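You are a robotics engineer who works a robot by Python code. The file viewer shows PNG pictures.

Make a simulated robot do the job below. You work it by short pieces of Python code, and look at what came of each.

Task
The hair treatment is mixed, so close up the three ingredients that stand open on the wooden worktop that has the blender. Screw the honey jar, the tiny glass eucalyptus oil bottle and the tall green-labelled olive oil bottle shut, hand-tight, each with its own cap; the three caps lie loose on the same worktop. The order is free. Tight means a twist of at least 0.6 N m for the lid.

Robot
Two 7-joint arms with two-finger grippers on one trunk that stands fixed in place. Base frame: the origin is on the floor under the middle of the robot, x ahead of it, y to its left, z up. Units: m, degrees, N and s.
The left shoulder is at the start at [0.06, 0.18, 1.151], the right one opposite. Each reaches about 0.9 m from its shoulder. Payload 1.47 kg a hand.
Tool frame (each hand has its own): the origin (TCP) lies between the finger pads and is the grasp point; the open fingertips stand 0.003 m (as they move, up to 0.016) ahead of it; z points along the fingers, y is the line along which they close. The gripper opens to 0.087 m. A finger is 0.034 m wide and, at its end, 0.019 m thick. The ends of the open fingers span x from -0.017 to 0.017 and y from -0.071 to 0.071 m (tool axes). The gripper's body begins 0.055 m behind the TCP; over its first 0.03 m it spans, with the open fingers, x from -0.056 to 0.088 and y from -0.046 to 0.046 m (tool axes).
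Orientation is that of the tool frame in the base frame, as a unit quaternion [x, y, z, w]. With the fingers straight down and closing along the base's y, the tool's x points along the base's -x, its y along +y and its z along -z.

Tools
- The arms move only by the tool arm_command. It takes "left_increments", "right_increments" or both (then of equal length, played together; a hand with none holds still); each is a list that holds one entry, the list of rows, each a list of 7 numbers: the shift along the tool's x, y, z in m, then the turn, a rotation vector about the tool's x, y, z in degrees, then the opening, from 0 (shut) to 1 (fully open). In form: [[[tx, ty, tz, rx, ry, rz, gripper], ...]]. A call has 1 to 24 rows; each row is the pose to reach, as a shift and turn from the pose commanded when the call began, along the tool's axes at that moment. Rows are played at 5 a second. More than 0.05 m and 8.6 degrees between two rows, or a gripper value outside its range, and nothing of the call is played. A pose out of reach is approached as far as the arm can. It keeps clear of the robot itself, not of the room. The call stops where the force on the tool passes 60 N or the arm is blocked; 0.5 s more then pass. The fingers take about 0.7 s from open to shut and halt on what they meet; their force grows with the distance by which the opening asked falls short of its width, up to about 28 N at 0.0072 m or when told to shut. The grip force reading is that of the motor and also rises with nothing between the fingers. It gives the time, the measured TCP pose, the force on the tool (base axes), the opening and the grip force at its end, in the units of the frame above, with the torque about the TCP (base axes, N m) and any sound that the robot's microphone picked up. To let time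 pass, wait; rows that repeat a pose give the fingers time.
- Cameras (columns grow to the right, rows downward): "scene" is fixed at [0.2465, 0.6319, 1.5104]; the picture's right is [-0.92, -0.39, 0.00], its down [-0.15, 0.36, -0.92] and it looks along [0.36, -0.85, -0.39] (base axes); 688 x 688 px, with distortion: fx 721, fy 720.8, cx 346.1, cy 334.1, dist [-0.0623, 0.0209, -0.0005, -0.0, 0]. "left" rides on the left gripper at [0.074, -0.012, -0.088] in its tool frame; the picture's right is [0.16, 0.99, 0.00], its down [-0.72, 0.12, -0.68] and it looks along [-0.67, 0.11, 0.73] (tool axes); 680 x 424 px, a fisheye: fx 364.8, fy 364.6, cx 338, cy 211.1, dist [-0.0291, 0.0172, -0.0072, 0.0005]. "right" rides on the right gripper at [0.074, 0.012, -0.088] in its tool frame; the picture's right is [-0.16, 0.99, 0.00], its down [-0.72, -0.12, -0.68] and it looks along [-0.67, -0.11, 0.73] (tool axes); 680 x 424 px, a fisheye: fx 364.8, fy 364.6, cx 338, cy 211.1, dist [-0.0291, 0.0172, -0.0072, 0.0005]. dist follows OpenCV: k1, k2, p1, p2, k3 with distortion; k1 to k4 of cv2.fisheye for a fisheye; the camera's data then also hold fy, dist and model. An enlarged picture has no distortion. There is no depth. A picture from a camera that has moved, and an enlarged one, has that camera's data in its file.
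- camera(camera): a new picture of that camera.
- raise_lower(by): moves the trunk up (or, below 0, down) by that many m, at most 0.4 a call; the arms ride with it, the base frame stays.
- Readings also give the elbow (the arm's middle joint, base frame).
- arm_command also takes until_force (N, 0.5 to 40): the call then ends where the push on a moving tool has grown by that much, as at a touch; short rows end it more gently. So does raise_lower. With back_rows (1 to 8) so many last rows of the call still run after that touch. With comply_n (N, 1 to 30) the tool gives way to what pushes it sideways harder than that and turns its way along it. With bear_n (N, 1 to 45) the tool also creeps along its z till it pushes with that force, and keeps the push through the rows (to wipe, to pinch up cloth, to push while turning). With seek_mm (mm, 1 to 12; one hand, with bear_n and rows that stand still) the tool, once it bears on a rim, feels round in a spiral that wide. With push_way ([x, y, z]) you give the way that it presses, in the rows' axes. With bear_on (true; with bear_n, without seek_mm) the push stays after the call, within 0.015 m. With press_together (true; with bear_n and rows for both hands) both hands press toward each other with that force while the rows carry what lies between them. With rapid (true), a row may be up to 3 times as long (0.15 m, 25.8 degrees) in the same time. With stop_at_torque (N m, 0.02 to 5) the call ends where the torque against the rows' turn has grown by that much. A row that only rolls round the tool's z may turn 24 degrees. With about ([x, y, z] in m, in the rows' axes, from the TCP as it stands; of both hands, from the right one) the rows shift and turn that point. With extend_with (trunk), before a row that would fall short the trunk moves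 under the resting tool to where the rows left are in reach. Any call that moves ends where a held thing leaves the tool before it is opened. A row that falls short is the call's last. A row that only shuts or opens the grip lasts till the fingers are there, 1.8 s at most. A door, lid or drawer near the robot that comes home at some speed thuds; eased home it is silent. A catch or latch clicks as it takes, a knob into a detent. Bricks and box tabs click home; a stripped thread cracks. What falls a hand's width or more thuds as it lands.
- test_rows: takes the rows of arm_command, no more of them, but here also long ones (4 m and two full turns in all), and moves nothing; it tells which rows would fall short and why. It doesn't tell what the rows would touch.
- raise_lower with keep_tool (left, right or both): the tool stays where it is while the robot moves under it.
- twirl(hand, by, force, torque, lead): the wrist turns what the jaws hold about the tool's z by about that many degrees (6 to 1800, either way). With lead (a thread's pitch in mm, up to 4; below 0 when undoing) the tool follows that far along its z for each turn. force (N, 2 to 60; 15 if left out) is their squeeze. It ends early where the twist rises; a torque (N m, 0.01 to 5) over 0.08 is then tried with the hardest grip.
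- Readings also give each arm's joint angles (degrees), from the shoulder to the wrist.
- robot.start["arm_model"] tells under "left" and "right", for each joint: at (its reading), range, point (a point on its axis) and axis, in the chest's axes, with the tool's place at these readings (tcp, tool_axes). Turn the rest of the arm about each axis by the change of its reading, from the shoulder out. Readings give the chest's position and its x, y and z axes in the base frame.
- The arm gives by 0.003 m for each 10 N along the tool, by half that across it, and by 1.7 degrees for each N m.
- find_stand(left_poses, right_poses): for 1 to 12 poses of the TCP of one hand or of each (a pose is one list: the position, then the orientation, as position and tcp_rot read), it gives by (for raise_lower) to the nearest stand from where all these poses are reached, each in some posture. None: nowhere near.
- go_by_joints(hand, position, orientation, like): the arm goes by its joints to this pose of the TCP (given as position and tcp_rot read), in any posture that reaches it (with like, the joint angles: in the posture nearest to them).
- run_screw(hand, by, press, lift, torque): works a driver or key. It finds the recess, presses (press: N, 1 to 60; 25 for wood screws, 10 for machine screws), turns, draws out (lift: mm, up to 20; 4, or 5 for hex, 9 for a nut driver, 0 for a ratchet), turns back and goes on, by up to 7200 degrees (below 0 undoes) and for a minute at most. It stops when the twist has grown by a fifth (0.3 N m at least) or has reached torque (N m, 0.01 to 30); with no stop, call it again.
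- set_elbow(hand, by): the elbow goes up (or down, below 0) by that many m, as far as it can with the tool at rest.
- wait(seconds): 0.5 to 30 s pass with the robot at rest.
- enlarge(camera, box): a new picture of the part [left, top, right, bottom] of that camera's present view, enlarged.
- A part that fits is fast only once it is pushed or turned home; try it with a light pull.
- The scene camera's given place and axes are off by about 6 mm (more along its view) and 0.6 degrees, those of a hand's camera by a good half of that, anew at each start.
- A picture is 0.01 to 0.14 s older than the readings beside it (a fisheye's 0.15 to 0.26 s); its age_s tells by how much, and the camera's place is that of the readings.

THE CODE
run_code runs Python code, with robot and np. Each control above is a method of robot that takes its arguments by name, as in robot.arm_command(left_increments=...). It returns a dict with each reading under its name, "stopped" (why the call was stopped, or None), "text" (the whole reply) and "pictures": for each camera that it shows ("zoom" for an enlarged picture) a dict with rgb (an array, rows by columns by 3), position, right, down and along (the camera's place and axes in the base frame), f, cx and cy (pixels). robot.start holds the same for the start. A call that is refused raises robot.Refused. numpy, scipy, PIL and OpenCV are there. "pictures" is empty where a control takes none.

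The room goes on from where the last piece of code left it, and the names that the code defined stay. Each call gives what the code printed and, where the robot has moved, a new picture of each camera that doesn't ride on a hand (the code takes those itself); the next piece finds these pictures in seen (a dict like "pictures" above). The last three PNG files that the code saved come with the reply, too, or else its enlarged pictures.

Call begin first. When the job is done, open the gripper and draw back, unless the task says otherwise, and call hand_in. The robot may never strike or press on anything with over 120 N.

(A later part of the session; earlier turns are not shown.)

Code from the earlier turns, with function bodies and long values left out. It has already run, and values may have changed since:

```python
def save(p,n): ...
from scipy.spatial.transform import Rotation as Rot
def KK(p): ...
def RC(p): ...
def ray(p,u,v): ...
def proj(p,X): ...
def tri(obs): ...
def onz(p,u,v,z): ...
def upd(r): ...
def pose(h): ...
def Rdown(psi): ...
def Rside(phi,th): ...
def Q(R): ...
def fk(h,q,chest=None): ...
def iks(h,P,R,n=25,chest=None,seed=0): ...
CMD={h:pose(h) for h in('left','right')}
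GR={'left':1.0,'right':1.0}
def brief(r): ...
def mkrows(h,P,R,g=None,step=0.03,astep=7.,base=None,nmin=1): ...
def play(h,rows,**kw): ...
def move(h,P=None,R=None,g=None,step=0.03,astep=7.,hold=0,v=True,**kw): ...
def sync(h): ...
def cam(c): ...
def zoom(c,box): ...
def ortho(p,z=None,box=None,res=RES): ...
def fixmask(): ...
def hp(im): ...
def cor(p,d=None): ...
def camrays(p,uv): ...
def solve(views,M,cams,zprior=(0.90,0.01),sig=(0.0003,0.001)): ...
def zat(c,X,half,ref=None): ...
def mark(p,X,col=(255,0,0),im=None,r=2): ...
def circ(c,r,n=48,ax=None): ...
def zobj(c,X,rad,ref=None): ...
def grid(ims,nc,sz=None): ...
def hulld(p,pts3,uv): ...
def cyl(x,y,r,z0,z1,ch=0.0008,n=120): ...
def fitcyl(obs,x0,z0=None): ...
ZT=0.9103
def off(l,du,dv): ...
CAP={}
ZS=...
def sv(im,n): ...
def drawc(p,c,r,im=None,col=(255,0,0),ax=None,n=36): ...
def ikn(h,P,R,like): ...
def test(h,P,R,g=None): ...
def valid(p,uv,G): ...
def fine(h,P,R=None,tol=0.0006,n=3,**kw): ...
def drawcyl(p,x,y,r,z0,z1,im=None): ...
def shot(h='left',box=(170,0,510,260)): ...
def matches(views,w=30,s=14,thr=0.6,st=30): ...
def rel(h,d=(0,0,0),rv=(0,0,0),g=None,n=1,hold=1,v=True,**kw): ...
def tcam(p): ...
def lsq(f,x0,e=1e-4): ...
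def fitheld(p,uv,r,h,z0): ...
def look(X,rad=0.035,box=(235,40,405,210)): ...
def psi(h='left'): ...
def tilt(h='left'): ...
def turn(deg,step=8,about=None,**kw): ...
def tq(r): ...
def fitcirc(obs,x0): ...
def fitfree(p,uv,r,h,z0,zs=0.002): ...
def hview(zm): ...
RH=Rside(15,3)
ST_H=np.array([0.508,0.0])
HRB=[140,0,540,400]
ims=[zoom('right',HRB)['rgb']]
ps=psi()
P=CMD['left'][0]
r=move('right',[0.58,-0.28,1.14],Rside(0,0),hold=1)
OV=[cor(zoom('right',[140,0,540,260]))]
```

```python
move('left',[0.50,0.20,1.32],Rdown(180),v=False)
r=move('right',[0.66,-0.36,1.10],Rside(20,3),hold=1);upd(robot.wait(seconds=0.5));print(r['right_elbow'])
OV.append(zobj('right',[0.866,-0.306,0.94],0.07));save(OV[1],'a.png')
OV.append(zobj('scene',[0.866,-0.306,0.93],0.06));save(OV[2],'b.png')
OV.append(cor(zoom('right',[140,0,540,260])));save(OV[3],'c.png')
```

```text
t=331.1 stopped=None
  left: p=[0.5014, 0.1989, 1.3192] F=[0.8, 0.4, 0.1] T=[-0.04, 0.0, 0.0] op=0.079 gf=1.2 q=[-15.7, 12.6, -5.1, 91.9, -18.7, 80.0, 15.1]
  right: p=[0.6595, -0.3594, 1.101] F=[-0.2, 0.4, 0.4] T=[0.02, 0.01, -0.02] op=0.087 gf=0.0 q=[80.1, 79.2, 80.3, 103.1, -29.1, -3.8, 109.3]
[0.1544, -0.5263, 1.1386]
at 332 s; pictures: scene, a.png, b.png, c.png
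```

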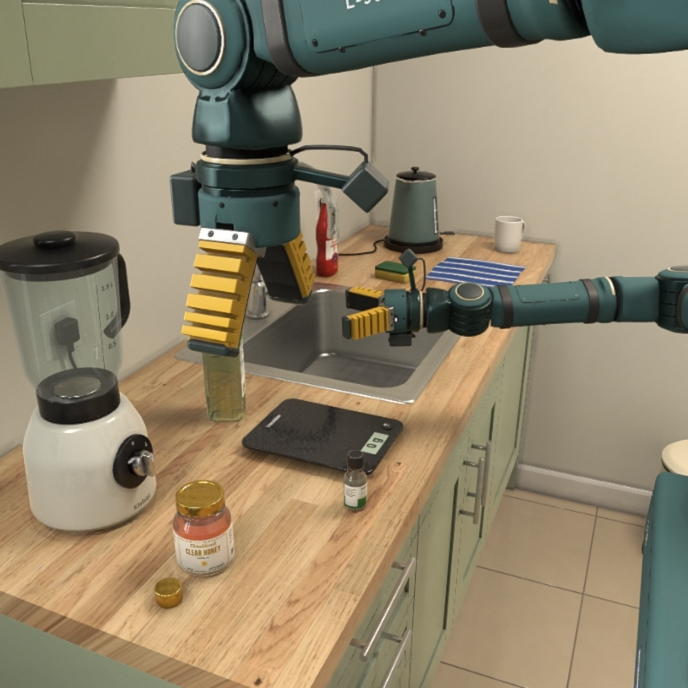

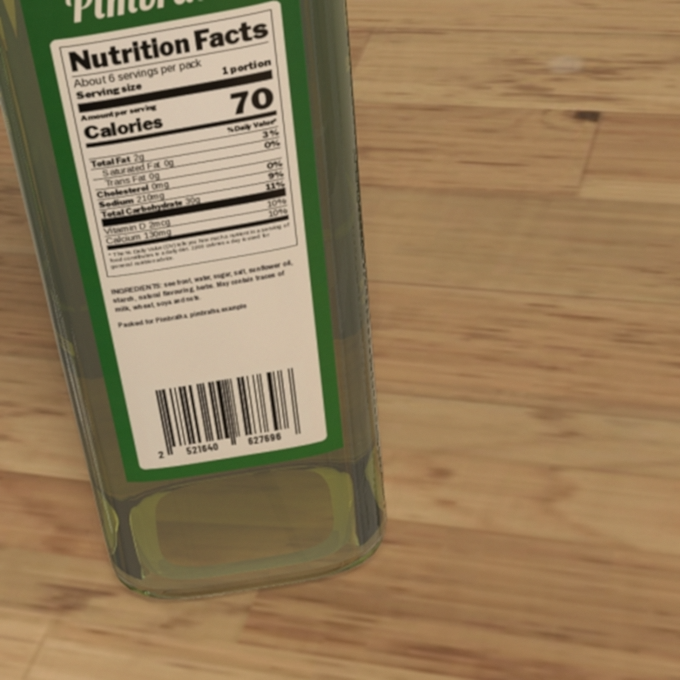

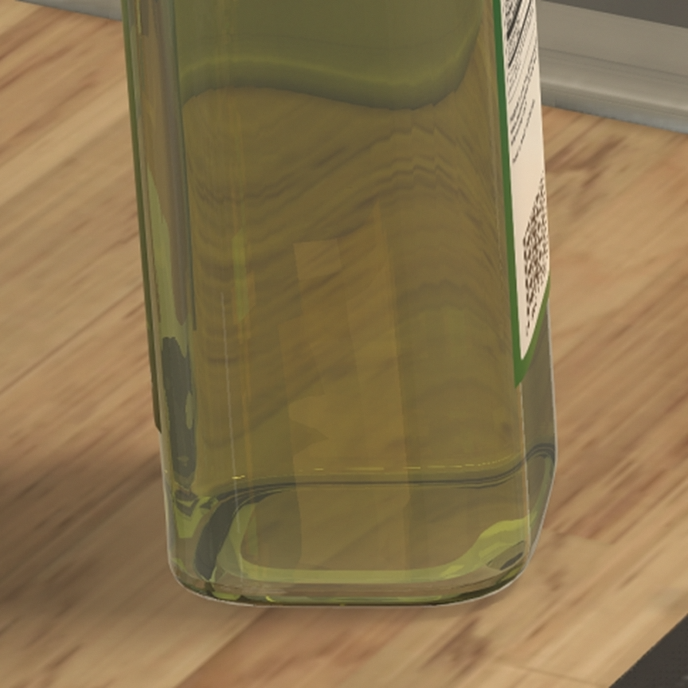

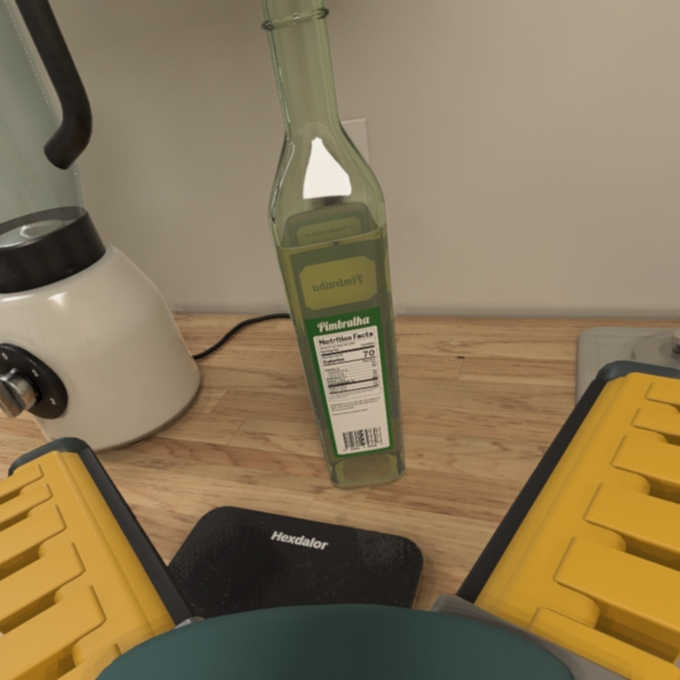

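```python
def rsq(x,y,a,w,rc,z,n=8):
    pts=[]
    for k in range(4):
        c=np.array([np.cos(np.pi/4+k*np.pi/2),np.sin(np.pi/4+k*np.pi/2)])*np.sqrt(2)*(w-rc)
        for t in np.linspace(0,np.pi/2,n): pts.append(c+rc*np.array([np.cos(t+k*np.pi/2),np.sin(t+k*np.pi/2)]))
    R=np.array([[np.cos(a),-np.sin(a)],[np.sin(a),np.cos(a)]]);P=np.array(pts)@R.T+[x,y]
    return np.c_[P,np.full(len(P),z)]
for p,pts in [(OV[1],[(165,598),(330,578)]),(OV[2],[(240,604),(460,603)])]:
    A,B=[onz(p,*q,ZT+0.001) for q in pts];print(A,B,np.degrees(np.arctan2(*(B-A)[[1,0]])))
A,B=[onz(OV[1],*q,ZT+0.025) for q in[(126,482),(342,447)]];print(A,B,np.degrees(np.arctan2(*(B-A)[[1,0]])))
obs=[(OV[1],[(0,120),(55,340),(108,560),(165,598),(330,578),(385,520),(366,250),(347,10)]),(OV[2],[(124,10),(148,300),(168,560),(240,604),(460,603),(532,560),(557,460),(533,10)]),(OV[3],[(275,245),(388,235)])]
def f(x): return np.concatenate([hulld(p,np.vstack([rsq(x[0],x[1],x[2]*20,x[3]-0.002,0.007,ZT),rsq(x[0],x[1],x[2]*20,x[3],0.009,ZT+0.003),rsq(x[0],x[1],x[2]*20,x[3],0.009,ZT+0.185)]),uv)/p['f']*np.linalg.norm(p['position']-[x[0],x[1],ZT+0.05])*1000 for p,uv in obs])
s=lsq(f,np.array([0.86,-0.3,np.radians(18)/20,0.028]));print(s.x,np.degrees(s.x[2]*20),s.fun.round(1))
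print('mouth',tri([(OV[0],331,93),(cor(ZS['olive']),335,71)]))
print('collar',tri([(OV[0],337,137),(OV[3],295,18),(cor(ZS['olive']),337,115)]))
print('scale',tri([(OV[0],366,529),(OV[3],299,541),(cor(ZS['olive']),530,643)]))
```

```text
[ 0.8155 -0.2808  0.9113] [ 0.8278 -0.3143  0.9113] -69.8532277151007
[ 0.8541 -0.2509  0.9113] [ 0.8208 -0.2657  0.9113] -156.03722937613355
[ 0.8254 -0.2724  0.9353] [ 0.8433 -0.3147  0.9353] -67.10049758928893
[ 0.851  -0.2867  0.0209  0.0303] 23.978166656097226 [-0.5 -0.3 -0.5 -0.5 -2.2  0.5  0.1  0.1 -0.2 -0.1 -0.2 -0.7 -0.7  0.4  0.   0.9  1.8 -0.3]
mouth (array([ 0.8512, -0.2859,  1.1956]), array([0.0001, 0.0001]))
collar (array([ 0.8521, -0.2864,  1.1748]), array([0.0007, 0.0011, 0.0004]))
scale (array([ 0.7514, -0.2703,  0.926 ]), array([0.0012, 0.0007, 0.0014]))
at 332 s; pictures: none, as the robot has not moved
```

```python
XO=np.array([0.851,-0.286,1.1956]);RO=Rside(23.3,0)
PO=np.array([XO[0],XO[1],1.05])-RO[:,2]*0.002
def testpath(h,wps):
    rows=[];p0,R0=CMD[h]
    for P,R in wps:
        rows.append([float(v) for v in np.r_[R0.T@(np.array(P)-p0),np.degrees(Rot.from_matrix(R0.T@R).as_rotvec()),GR[h]]])
    return robot.test_rows(**{h+'_increments':[rows]})['text']
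path=[(PO-RO[:,2]*0.09,RO),(PO,RO),(PO+[0,0,0.04],RO),([0.74,-0.22,1.09],RO),([0.65,-0.085,1.09],RO),([0.555,-0.015,1.09],RO),([0.555,-0.015,1.05],RO)]
print(testpath('right',path))
r=move('right',PO-RO[:,2]*0.075,RO,step=0.015,hold=1);print(r['right_elbow']);upd(robot.wait(seconds=0.5))
p=zoom('right',HRB);t=tcam(p)
def drawolive(t,c,zs=(0.04,0,-0.06,-0.135)):
    im=None
    for xx in zs:
        q=rsq(0,c,0,0.0297,0.009,xx)[:,[2,0,1]];im=mark(t,q,im=im,r=1.2)
    return im
sv(drawolive(t,0.077),'a.png')
```

```text
every row is in reach
t=334.0 stopped=None
  left: p=[0.5013, 0.1984, 1.3179] F=[-0.3, 0.4, -0.6] T=[-0.03, -0.01, -0.01] op=0.079 gf=1.4 q=[-15.7, 12.6, -5.1, 91.9, -18.7, 80.0, 15.1]
  right: p=[0.7789, -0.3146, 1.0495] F=[0.6, -0.4, -0.1] T=[-0.01, 0.0, -0.01] op=0.087 gf=0.1 q=[60.9, 96.2, 87.4, 75.2, -33.3, 8.0, 98.8]
[0.2683, -0.4435, 1.0598]
at 334 s; pictures: scene, a.png
```

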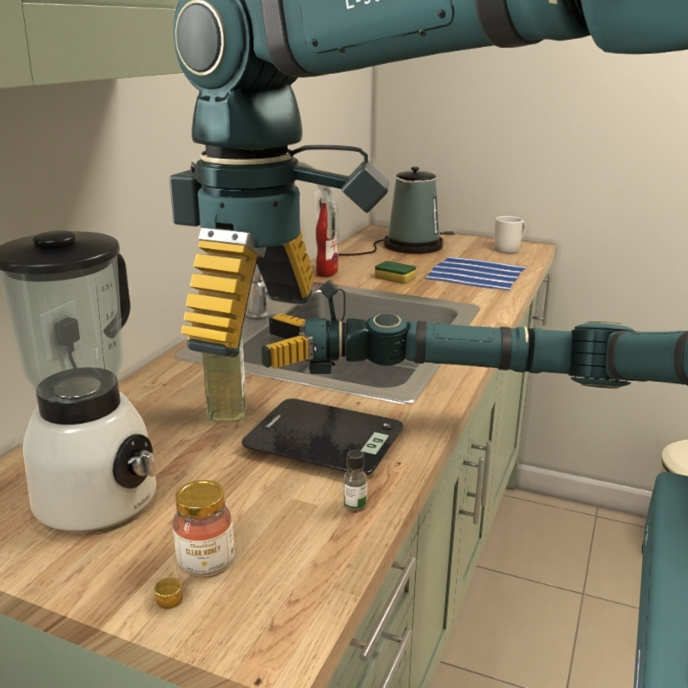

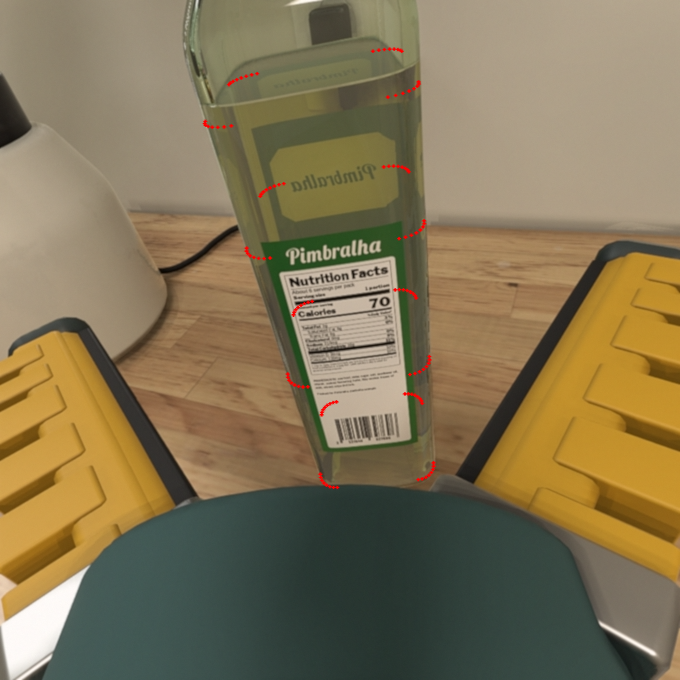

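```python
rel('right',(0,0.0006,0.075),n=10,until_force=4)
rel('right',g=0.78,hold=1,v=False);upd(robot.wait(seconds=0.5))
p=zoom('right',HRB);im1=drawolive(tcam(p),0.002,(0.04,0))
r=rel('right',g=0.68,hold=1);r=rel('right',g=0.0,hold=3)
p=zoom('right',HRB);im2=drawolive(tcam(p),0.002,(0.04,0))
sv(grid([im1,im2],2),'a.png')
move('left',[0.50,0.22,1.14],Rdown(180),v=False)
save(zobj('scene',[0.83,-0.29,1.05],0.17),'b.png')
```

```text
t=337.9 stopped=None
  left: p=[0.5011, 0.1983, 1.318] F=[-0.5, 0.1, 0.5] T=[0.01, 0.01, 0.0] op=0.079 gf=1.7 q=[-15.6, 12.6, -5.1, 92.1, -18.7, 79.8, 15.1]
  right: p=[0.8475, -0.2863, 1.0504] F=[0.3, 0.3, 0.0] T=[0.03, 0.0, -0.01] op=0.087 gf=0.1 q=[46.5, 100.8, 96.3, 55.1, -39.4, 15.1, 97.5]
t=340.7 stopped=None
  left: p=[0.501, 0.1984, 1.318] F=[-0.1, 0.1, -0.4] T=[0.02, -0.03, 0.01] op=0.079 gf=1.6 q=[-15.6, 12.7, -5.1, 92.1, -18.7, 79.8, 15.1]
  right: p=[0.8477, -0.2862, 1.0507] F=[-0.7, 1.2, -0.4] T=[0.11, 0.03, 0.0] op=0.0644 gf=12.6 q=[46.2, 100.8, 96.7, 54.5, -39.2, 16.1, 97.2]
t=341.9 stopped=None
  left: p=[0.5011, 0.1984, 1.318] F=[-0.2, -0.5, 0.9] T=[0.01, 0.0, -0.02] op=0.079 gf=1.5 q=[-15.6, 12.7, -5.1, 92.1, -18.7, 79.8, 15.1]
  right: p=[0.8484, -0.2861, 1.0508] F=[-2.2, 1.7, 0.7] T=[0.09, 0.04, 0.03] op=0.0644 gf=23.6 q=[46.3, 100.8, 96.6, 54.6, -39.3, 16.0, 97.1]
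at 344 s; pictures: scene, a.png, b.png
```

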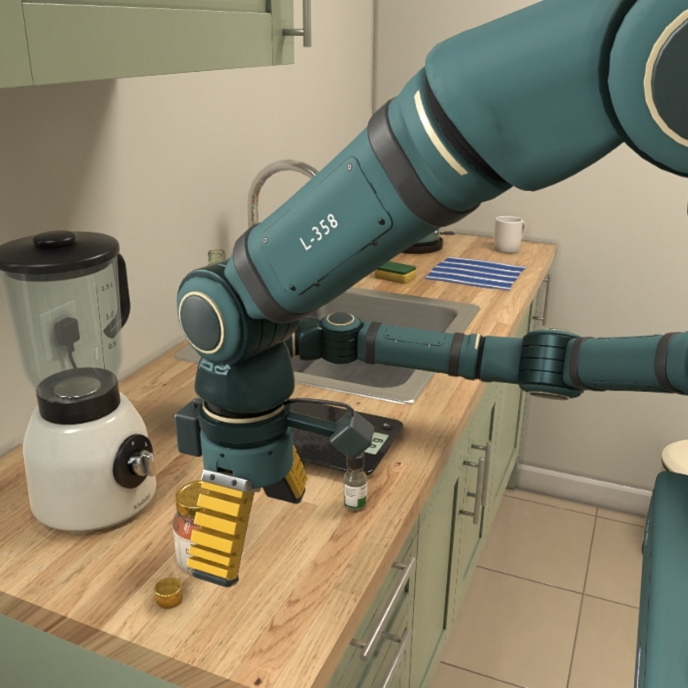

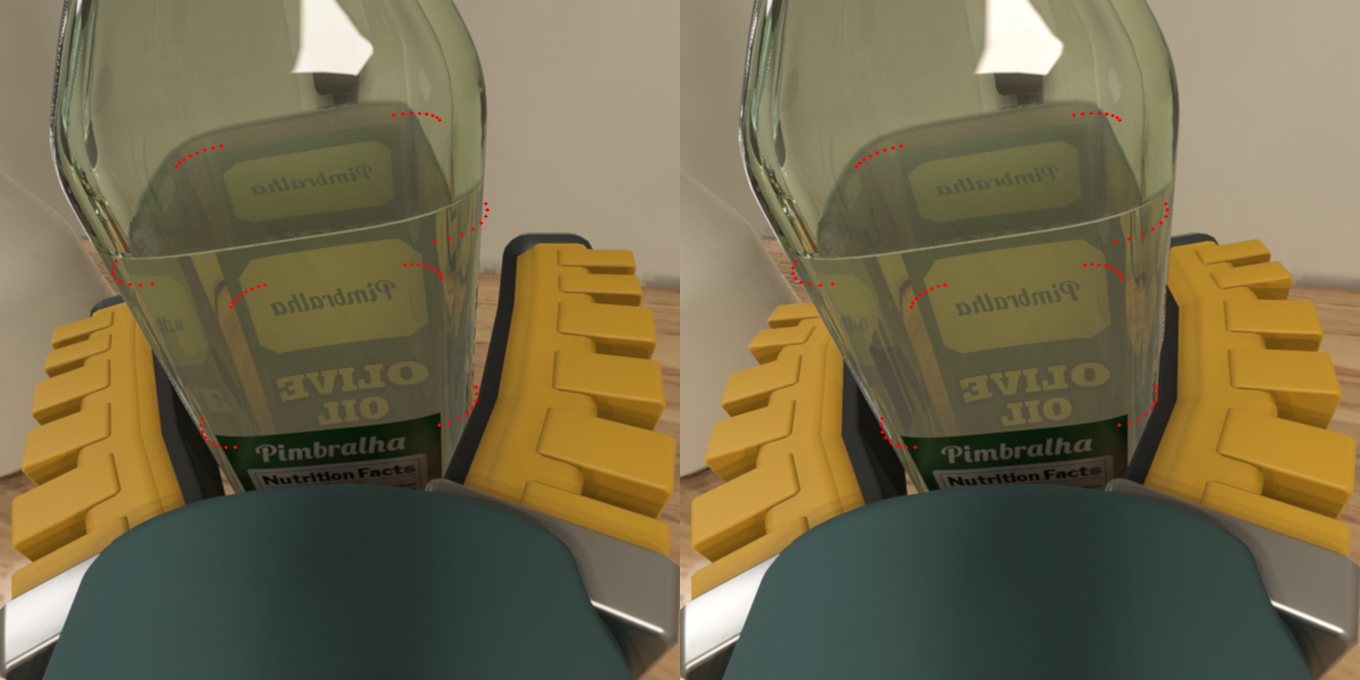

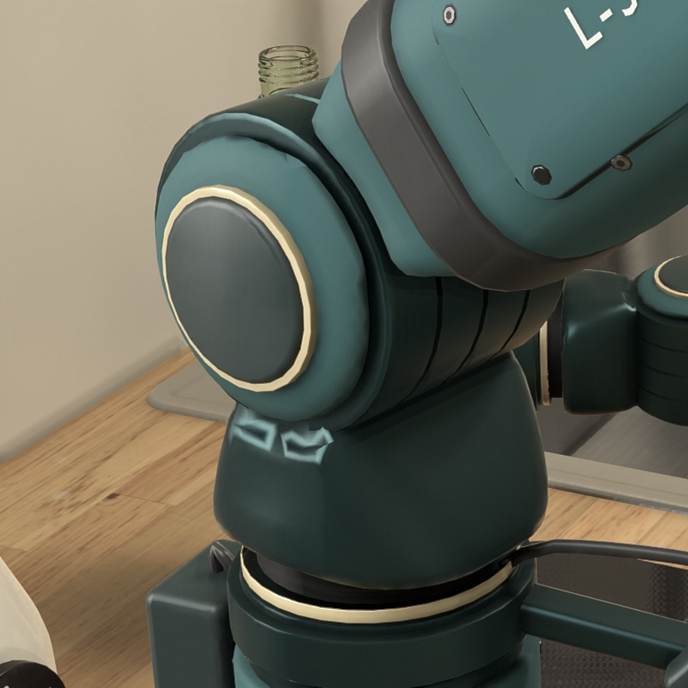

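```python
c=CAP['gold']
move('left',[c[0],c[1],1.08],Rdown(130),g=0.43,v=False)
move('left',[c[0],c[1],1.03],v=False,hold=1);upd(robot.wait(seconds=0.5))
G1=zobj('left',[c[0],c[1]-0.02,0.94],0.08)
im=drawcyl(G1,c[0],c[1],c[2],ZT,ZT+c[3]);im=drawc(G1,[0.6805,0.0413,1.008],0.0286,im);sv(im,'a.png')
r=move('left',[c[0],c[1],0.965],step=0.006,hold=1,until_force=2.5);upd(robot.wait(seconds=0.5))
GB=[235,40,425,230]
a=zoom('left',GB);t=tcam(a);z0=0.5*(CMD['left'][0][2]+pose('left')[0][2])-ZT
im=drawc(t,[0,0,z0],0.0147,None,(0,255,0));im=drawc(t,[0,0,z0-0.0205],0.0145,im);sv(im,'b.png')
save(cam('left'),'c.png')
```

```text
t=350.4 stopped=None
  left: p=[0.6799, 0.122, 0.9606] F=[0.5, 0.9, 0.0] T=[0.0, 0.01, 0.01] op=0.0383 gf=4.2 q=[-2.4, 63.9, 2.1, 66.9, -27.4, 53.8, -29.0]
  right: p=[0.8481, -0.2861, 1.0507] F=[-0.6, 0.2, 0.6] T=[-0.05, 0.04, 0.08] op=0.0644 gf=23.7 q=[46.4, 100.8, 96.5, 54.7, -39.3, 15.9, 97.0]
at 351 s; pictures: scene, a.png, b.png, c.png
```

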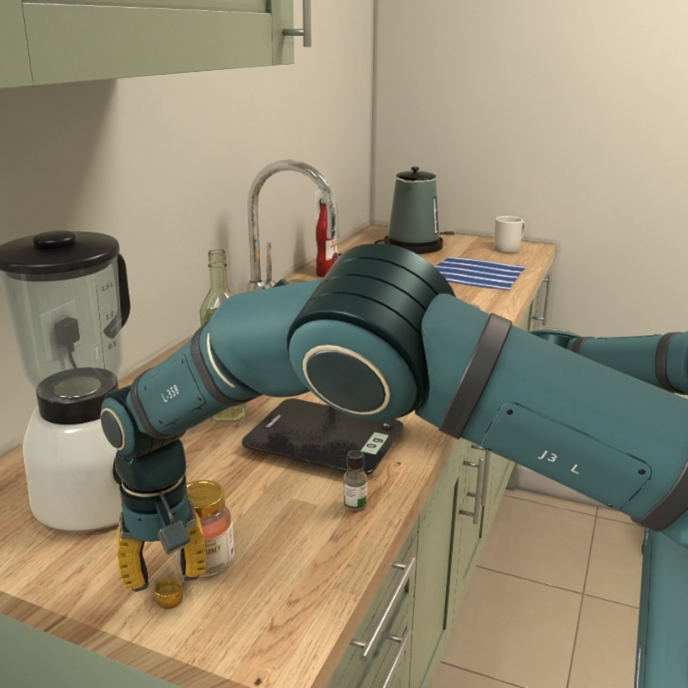

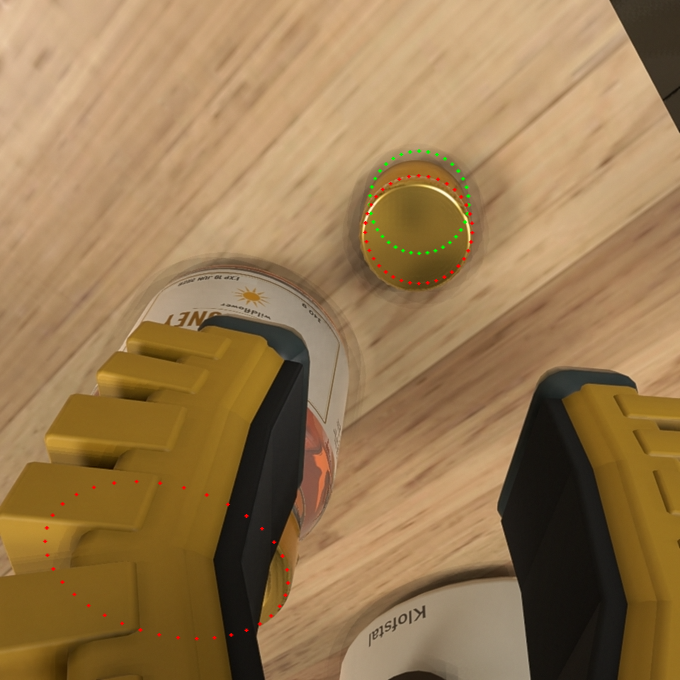

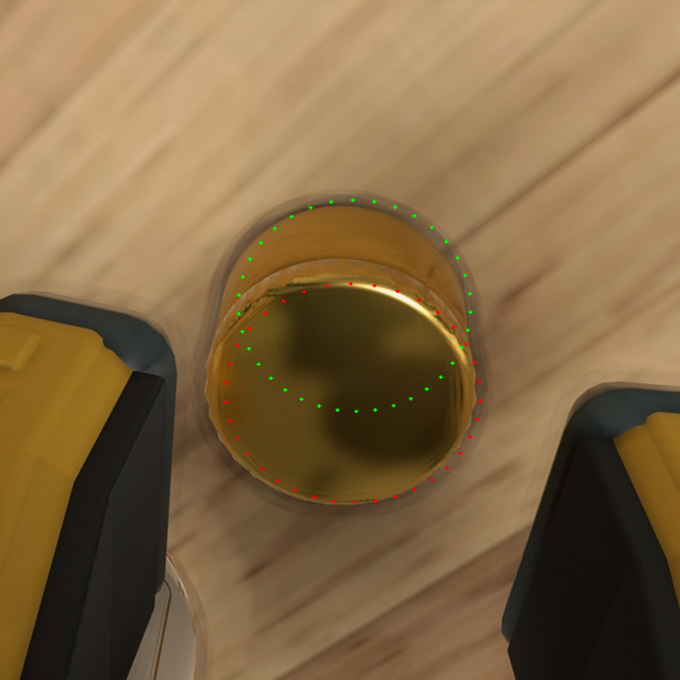

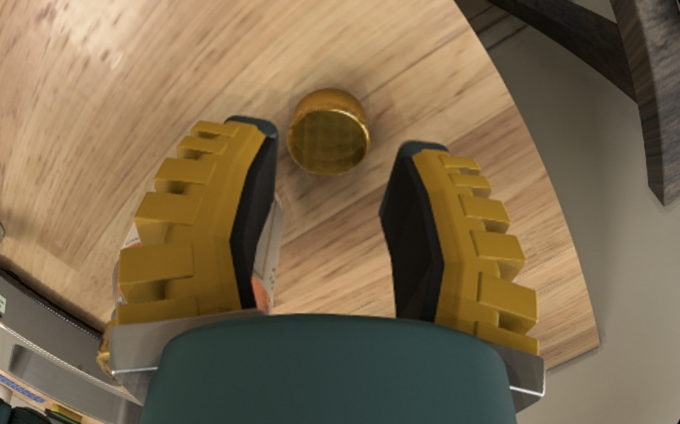

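```python
uv=[(205,385),(222,305),(262,232),(345,204),(425,237),(462,305),(476,385),(440,466),(340,504),(245,468)]
for rr in(0.0147,0.0152): cf=fitfree(a,uv,rr,0.0205,0.0505,zs=0.0005)
rel('left',(cf[0],cf[1],0),v=False)
r=rel('left',(0,0,0.0505-0.0205),n=10,until_force=2.5);upd(robot.wait(seconds=0.5))
GB=[235,70,425,260]
a=zoom('left',GB);t=tcam(a);z0=0.0205
im=drawc(t,[0,0,z0],0.0152,None,(0,255,0));im=drawc(t,[0,0,z0-0.02],0.015,im);sv(im,'b.png')
save(zobj('scene',[0.68,0.09,0.96],0.08),'c.png')
```

```text
free [ 0.1765 -1.4384 48.3943] rms 2.6014913593645046
free [-1.104  -1.2794 50.3675] rms 1.7348572774704896
t=353.8 stopped=None
  left: p=[0.6803, 0.1195, 0.9314] F=[-0.1, 0.5, 0.4] T=[-0.02, -0.02, 0.01] op=0.0383 gf=3.7 q=[-1.8, 67.0, 1.6, 65.9, -27.7, 51.7, -28.8]
  right: p=[0.8481, -0.2861, 1.0507] F=[-1.2, -0.2, 0.0] T=[-0.08, 0.1, 0.01] op=0.0644 gf=23.5 q=[46.4, 100.8, 96.5, 54.7, -39.3, 15.9, 97.0]
at 354 s; pictures: scene, b.png, c.png
```

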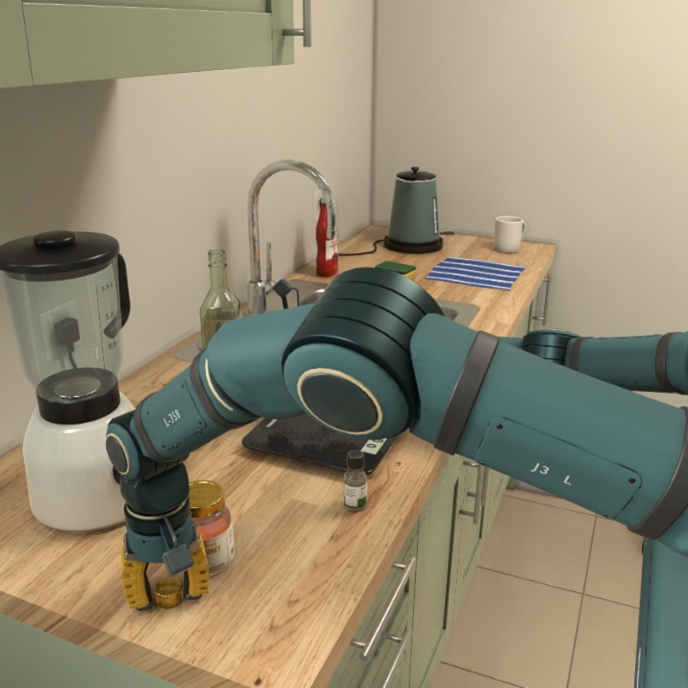

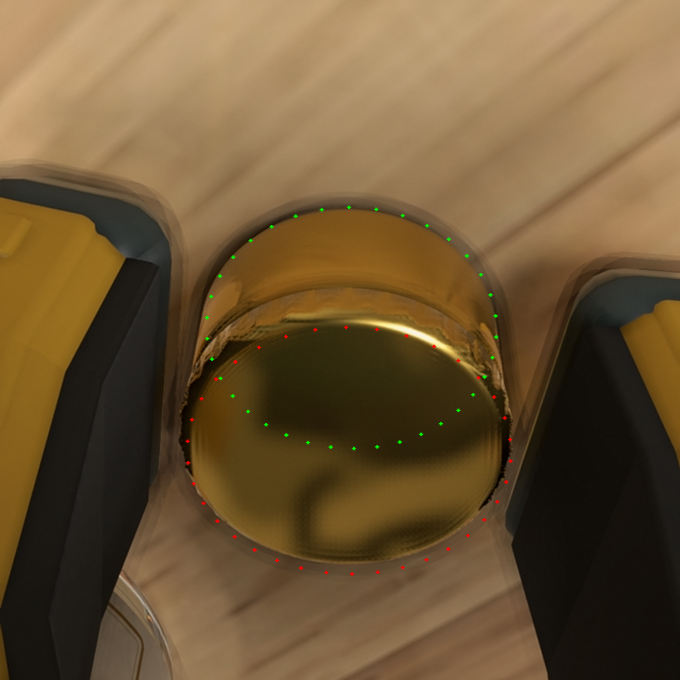

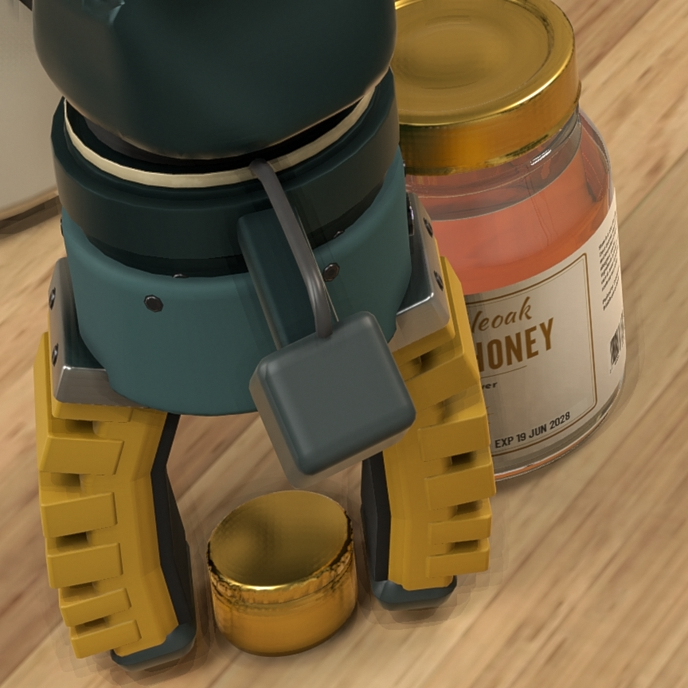

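```python
rel('left',(0.0002,-0.0003,0.0008),v=False)
rel('left',g=0.35,hold=1,v=False);rel('left',g=0.0,hold=3)
upd(robot.wait(seconds=0.5));a1=zoom('left',GB)
rel('left',(0,0,-0.11),n=11,until_force=3);upd(robot.wait(seconds=0.5));a2=zoom('left',GB)
ims=[]
for a in(a1,a2):
    t=tcam(a);z0=0.02;im=drawc(t,[0,0,z0],0.0153,None,(0,255,0));ims.append(drawc(t,[0,0,z0-0.019],0.015,im))
sv(grid(ims,2),'a.png');save(zobj('scene',pose('left')[0]-[0,0,0.01],0.04),'b.png')
move('left',[0.55,0.20,1.12],Rdown(150),v=False);move('left',[0.42,0.14,1.33],Rdown(150))
```

```text
t=357.3 stopped=None
  left: p=[0.6802, 0.1189, 0.9308] F=[-1.3, 0.3, 2.7] T=[-0.02, -0.01, 0.01] op=0.0237 gf=30.4 q=[-1.9, 66.8, 1.6, 66.2, -27.8, 51.4, -28.7]
  right: p=[0.8481, -0.2861, 1.0507] F=[0.1, 0.0, -0.3] T=[0.01, 0.09, -0.02] op=0.0644 gf=24.0 q=[46.3, 100.8, 96.5, 54.7, -39.3, 15.9, 96.9]
t=362.6 stopped=None
  left: p=[0.6801, 0.1194, 1.0412] F=[-1.0, -0.8, 0.5] T=[0.0, -0.03, -0.04] op=0.0232 gf=29.9 q=[-4.6, 56.7, 3.0, 67.6, -25.8, 60.7, -29.5]
  right: p=[0.8481, -0.2861, 1.0507] F=[-1.2, 0.3, -0.4] T=[-0.06, 0.08, -0.04] op=0.0644 gf=23.6 q=[46.3, 100.8, 96.5, 54.7, -39.2, 15.9, 96.9]
t=367.1 stopped=None
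  left: p=[0.4203, 0.1417, 1.3319] F=[0.3, 0.8, -1.4] T=[-0.01, 0.01, 0.02] op=0.0226 gf=29.8 q=[-17.6, 3.2, 4.8, 105.2, -19.3, 80.1, -3.0]
  right: p=[0.8485, -0.2861, 1.0507] F=[-1.2, -0.2, 0.5] T=[-0.02, -0.02, -0.05] op=0.0644 gf=24.3 q=[46.3, 100.9, 96.7, 54.6, -39.2, 16.0, 96.8]
at 367 s; pictures: scene, a.png, b.png
```

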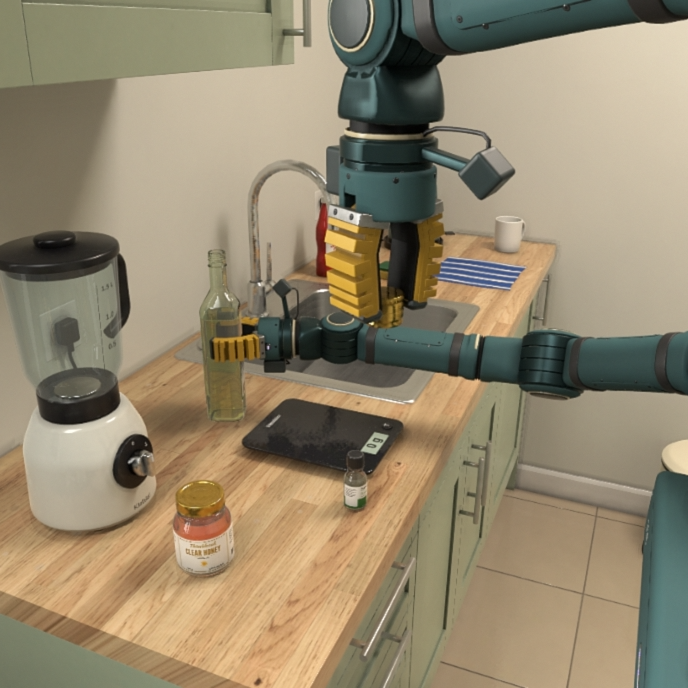

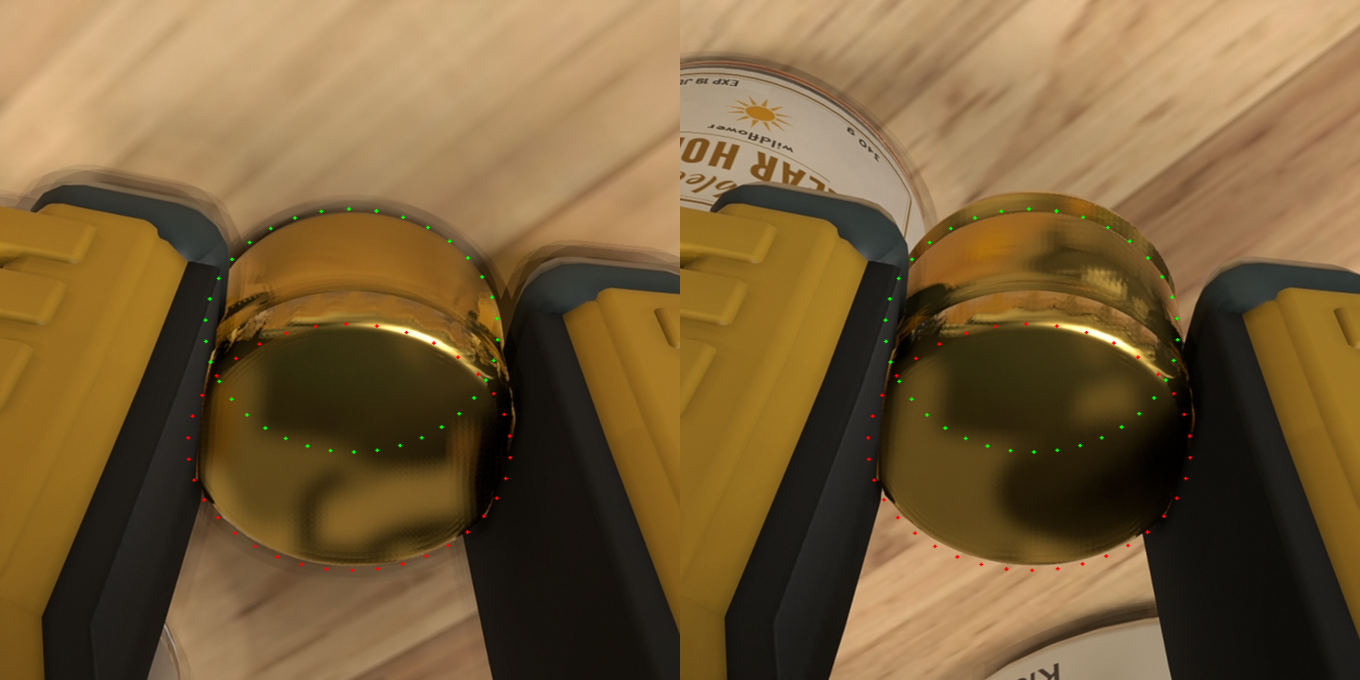

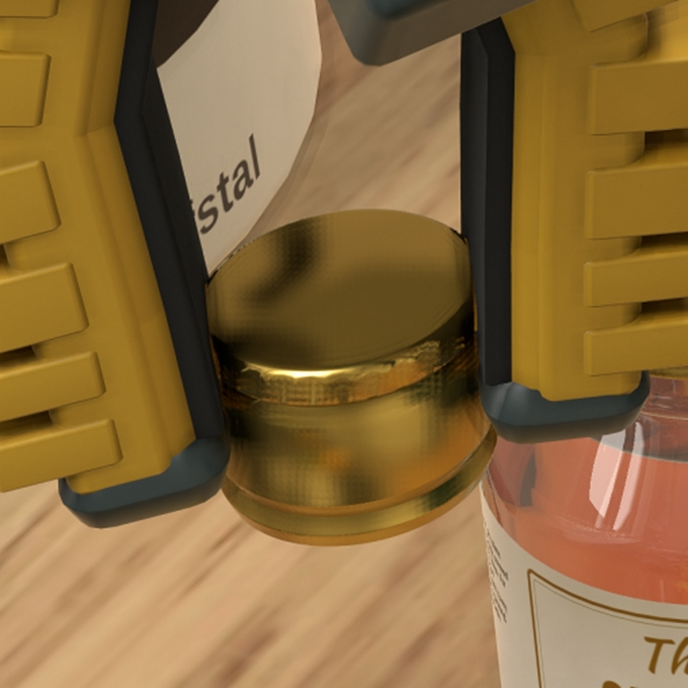

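```python
rel('right',(0.012,0,0),n=6,hold=2);r=upd(robot.wait(seconds=1));print(brief(r))
print(np.degrees(Rot.from_matrix(pose('right')[1]@RO.T).as_rotvec()))
p=zoom('right',HRB);im2=drawolive(tcam(p),0.002,(0.04,0));sv(im2,'a.png')
sv(grid([ZS['olive']['rgb'],zobj('scene',[0.866,-0.306,1.05],0.17)['rgb']],2),'b.png')
```

```text
t=369.0 stopped=None
  left: p=[0.4212, 0.1403, 1.3332] F=[-0.1, 0.1, 0.3] T=[-0.02, 0.02, -0.01] op=0.0226 gf=30.2 q=[-17.6, 3.3, 4.8, 105.1, -19.2, 80.1, -3.0]
  right: p=[0.849, -0.2861, 1.0622] F=[-0.6, 0.1, -7.8] T=[0.02, 0.02, 0.02] op=0.0644 gf=23.4 q=[46.7, 99.2, 95.0, 56.1, -38.6, 14.7, 98.7]
t=370.0 stopped=None
  left: p=[0.4213, 0.1403, 1.3331] F=[-0.3, 0.2, 1.2] T=[0.01, -0.01, -0.02] op=0.0226 gf=30.0 q=[-17.6, 3.3, 4.8, 105.1, -19.3, 80.1, -3.0]
  right: p=[0.8495, -0.2863, 1.0622] F=[0.7, -0.1, -7.0] T=[0.0, 0.01, 0.0] op=0.0644 gf=23.2 q=[46.5, 99.2, 95.1, 55.8, -38.6, 14.9, 98.6]
[-0.0164  0.0793  0.1936]
at 370 s; pictures: scene, a.png, b.png
```

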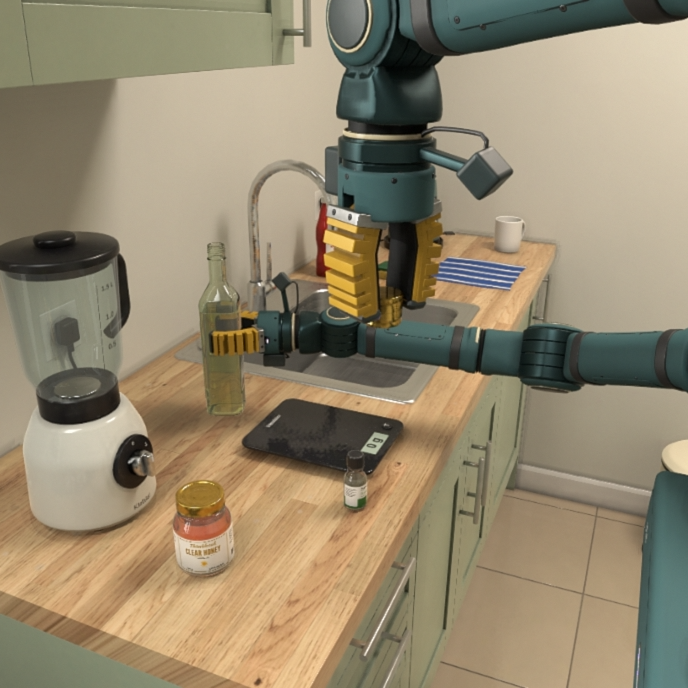

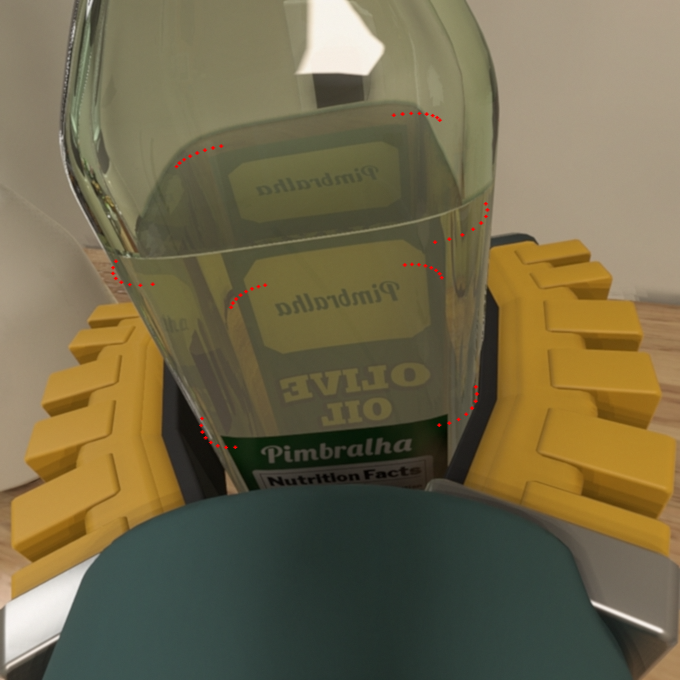

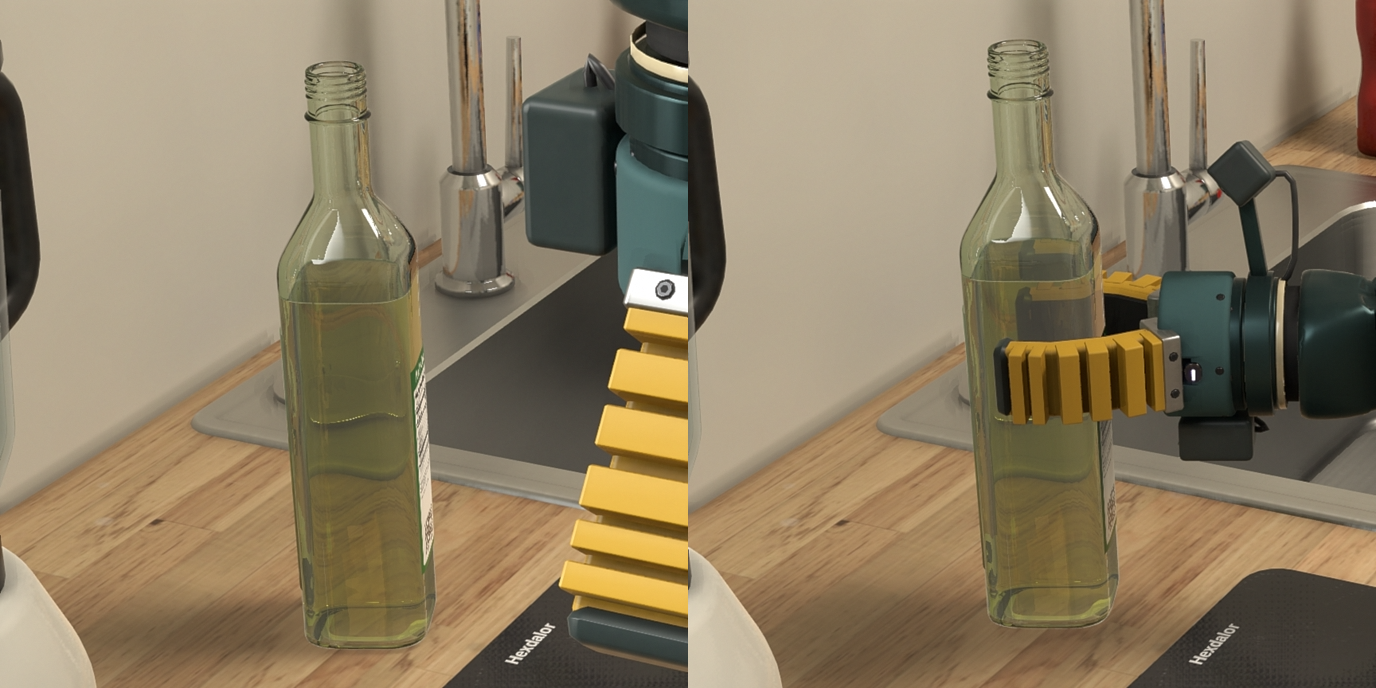

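```python
P=CMD['right'][0]
r=move('right',[P[0],P[1],1.092],RO,step=0.008,v=False)
for W in([0.745,-0.225,1.092],[0.652,-0.088,1.092]):
    r=move('right',W,RO,step=0.012,v=False);print(r['stopped'],r['right_position'],r['right_wrist_force'],r['right_joint angles'],np.degrees(Rot.from_matrix(pose('right')[1]@RO.T).as_rotvec()))
    if r['stopped']: break
```

```text
None [0.7442, -0.2228, 1.0929] [0.1, 0.2, -7.9] [59.5, 83.9, 74.6, 94.0, -30.1, -13.1, 108.9] [-0.0957  0.063   0.1143]
None [0.6495, -0.0873, 1.0932] [0.6, 0.2, -8.8] [53.4, 80.0, 64.9, 117.7, -21.2, -42.8, 102.7] [-0.0164  0.0793  0.1936]
at 378 s; pictures: scene
```

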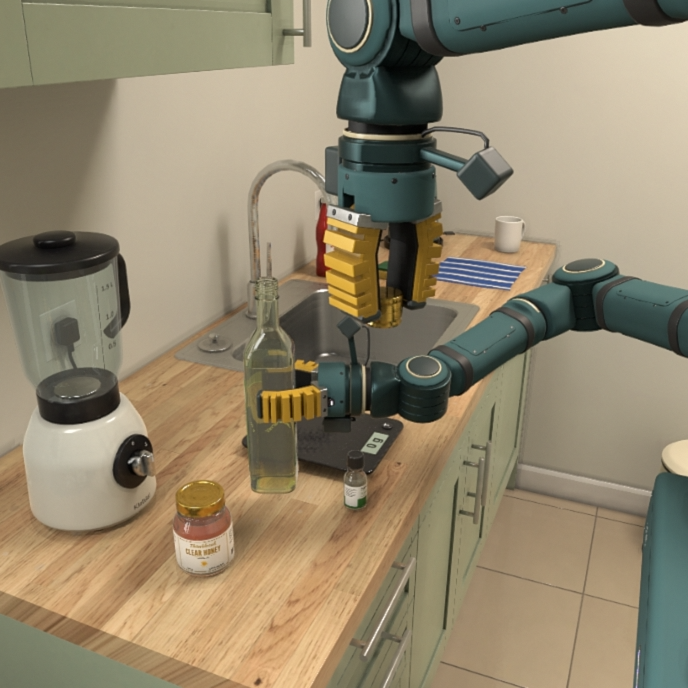

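```python
r=move('right',[0.565,-0.02,1.092],RO,step=0.012,v=False);print(r['stopped'],r['right_position'],r['right_joint angles'])
r=move('right',[0.565,-0.02,1.058],RO,step=0.008,hold=1)
for i in range(10):
    r=rel('right',(-0.0015,0,0),hold=2,v=False);print(r['right_position'],r['right_wrist_force'],r['right_torque'])
    if r['right_wrist_force'][2]>-1.0: break
print(np.degrees(Rot.from_matrix(pose('right')[1]@RO.T).as_rotvec()))
P=pose('right')[0]+RO[:,2]*0.002
XS=np.array([P[0],P[1],XO[2]])
p=zobj('scene',[P[0],P[1],1.05],0.17);im=drawc(p,XS,0.013);im=mark(p,rsq(P[0],P[1],np.radians(23.3),0.029,0.009,ZT),im=im,r=1.2);sv(im,'a.png')
```

```text
None [0.5642, -0.02, 1.0928] [48.9, 83.0, 61.4, 132.1, -19.4, -61.9, 96.4]
t=381.8 stopped=None
  left: p=[0.4212, 0.1406, 1.3331] F=[0.2, 0.3, 0.9] T=[-0.02, -0.01, 0.02] op=0.0226 gf=29.8 q=[-17.7, 3.3, 4.9, 104.7, -19.2, 80.5, -3.0]
  right: p=[0.5633, -0.0189, 1.0596] F=[0.3, 0.9, -7.4] T=[-0.02, 0.02, -0.02] op=0.0644 gf=23.4 q=[49.9, 86.8, 57.9, 129.9, -25.1, -61.0, 97.1]
[0.5632, -0.0178, 1.0562] [-0.2, -0.6, -7.8] [-0.02, 0.05, 0.0]
[0.5638, -0.0191, 1.0556] [-0.5, 0.2, -7.7] [-0.04, -0.02, -0.01]
[0.5634, -0.02, 1.0524] [-0.2, 0.6, -7.0] [0.01, -0.01, 0.01]
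[0.5646, -0.0207, 1.0526] [0.0, 0.2, -8.3] [-0.02, 0.03, 0.0]
[0.5649, -0.0193, 1.0508] [-0.3, -0.1, -7.7] [0.02, -0.02, 0.03]
[0.5639, -0.0187, 1.0513] [-1.7, 0.0, -3.2] [0.0, 0.06, 0.02]
[0.5638, -0.0187, 1.0513] [-0.2, 0.0, 2.3] [-0.01, 0.06, 0.01]
[-0.175   0.0466  0.1936]
at 387 s; pictures: scene, a.png
```

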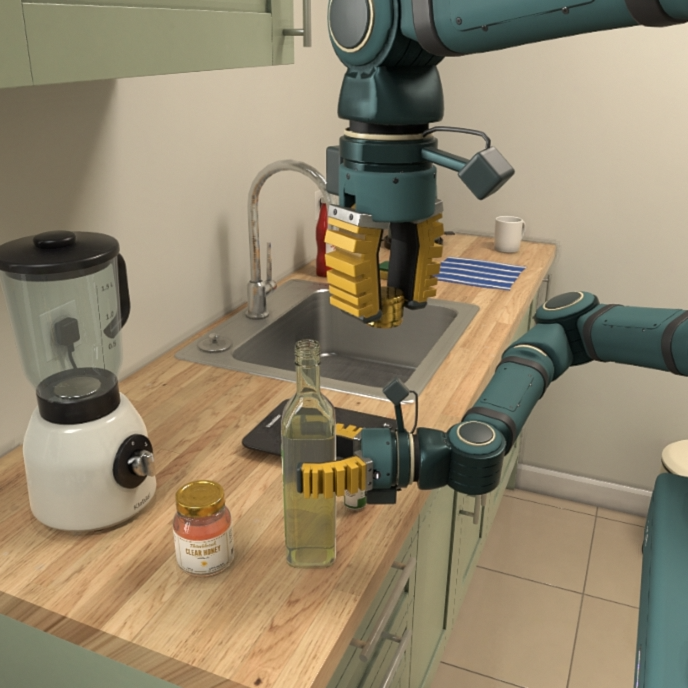

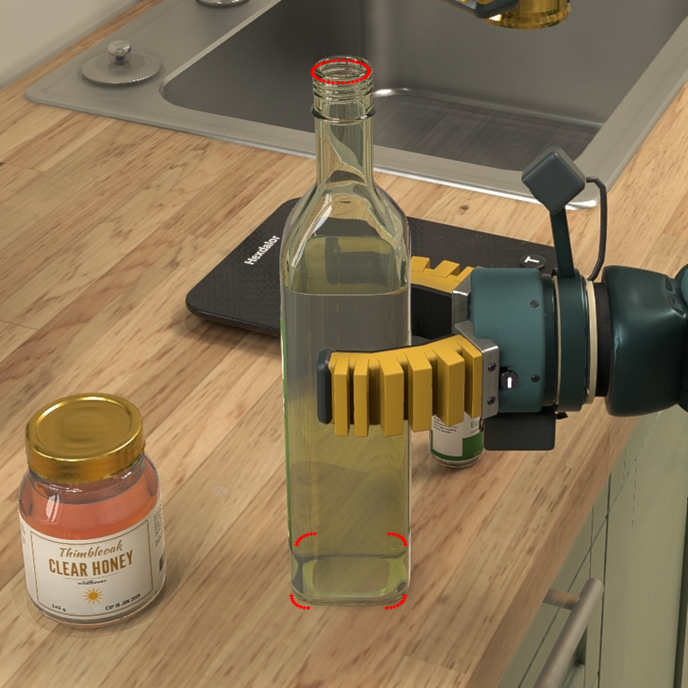

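```python
print(test('left',[XS[0],XS[1],1.28],Rdown(170)))
NV=[]
for ps in(170,265):
    r=move('left',[XS[0],XS[1],1.275],Rdown(ps),hold=1);upd(robot.wait(seconds=0.5))
    NV.append(zobj('left',XS-[0,0,0.008],0.03))
NV.append(zobj('scene',XS-[0,0,0.008],0.03))
sv(grid([p['rgb'] for p in NV[:2]],2),'a.png');save(NV[2],'b.png')
```

```text
every row is in reach
t=389.0 stopped=None
  left: p=[0.566, -0.019, 1.2743] F=[0.1, 0.2, 0.8] T=[0.04, -0.01, 0.01] op=0.0226 gf=30.2 q=[-26.4, 37.6, 4.1, 73.0, -20.4, 80.8, 24.8]
  right: p=[0.5637, -0.0187, 1.0513] F=[-0.1, -0.5, 3.2] T=[0.02, 0.1, -0.04] op=0.0644 gf=23.8 q=[50.3, 87.7, 57.1, 129.2, -26.5, -60.5, 97.5]
t=392.7 stopped=None
  left: p=[0.5654, -0.0177, 1.2753] F=[-0.3, -0.2, 0.0] T=[-0.01, -0.02, 0.03] op=0.0226 gf=29.6 q=[-37.5, 38.0, -14.5, 73.7, -9.6, 78.5, 112.8]
  right: p=[0.5638, -0.0187, 1.0513] F=[0.0, -0.4, 4.3] T=[-0.05, 0.05, -0.06] op=0.0644 gf=23.9 q=[50.4, 88.1, 56.7, 128.9, -27.1, -60.4, 97.6]
at 393 s; pictures: scene, a.png, b.png
```

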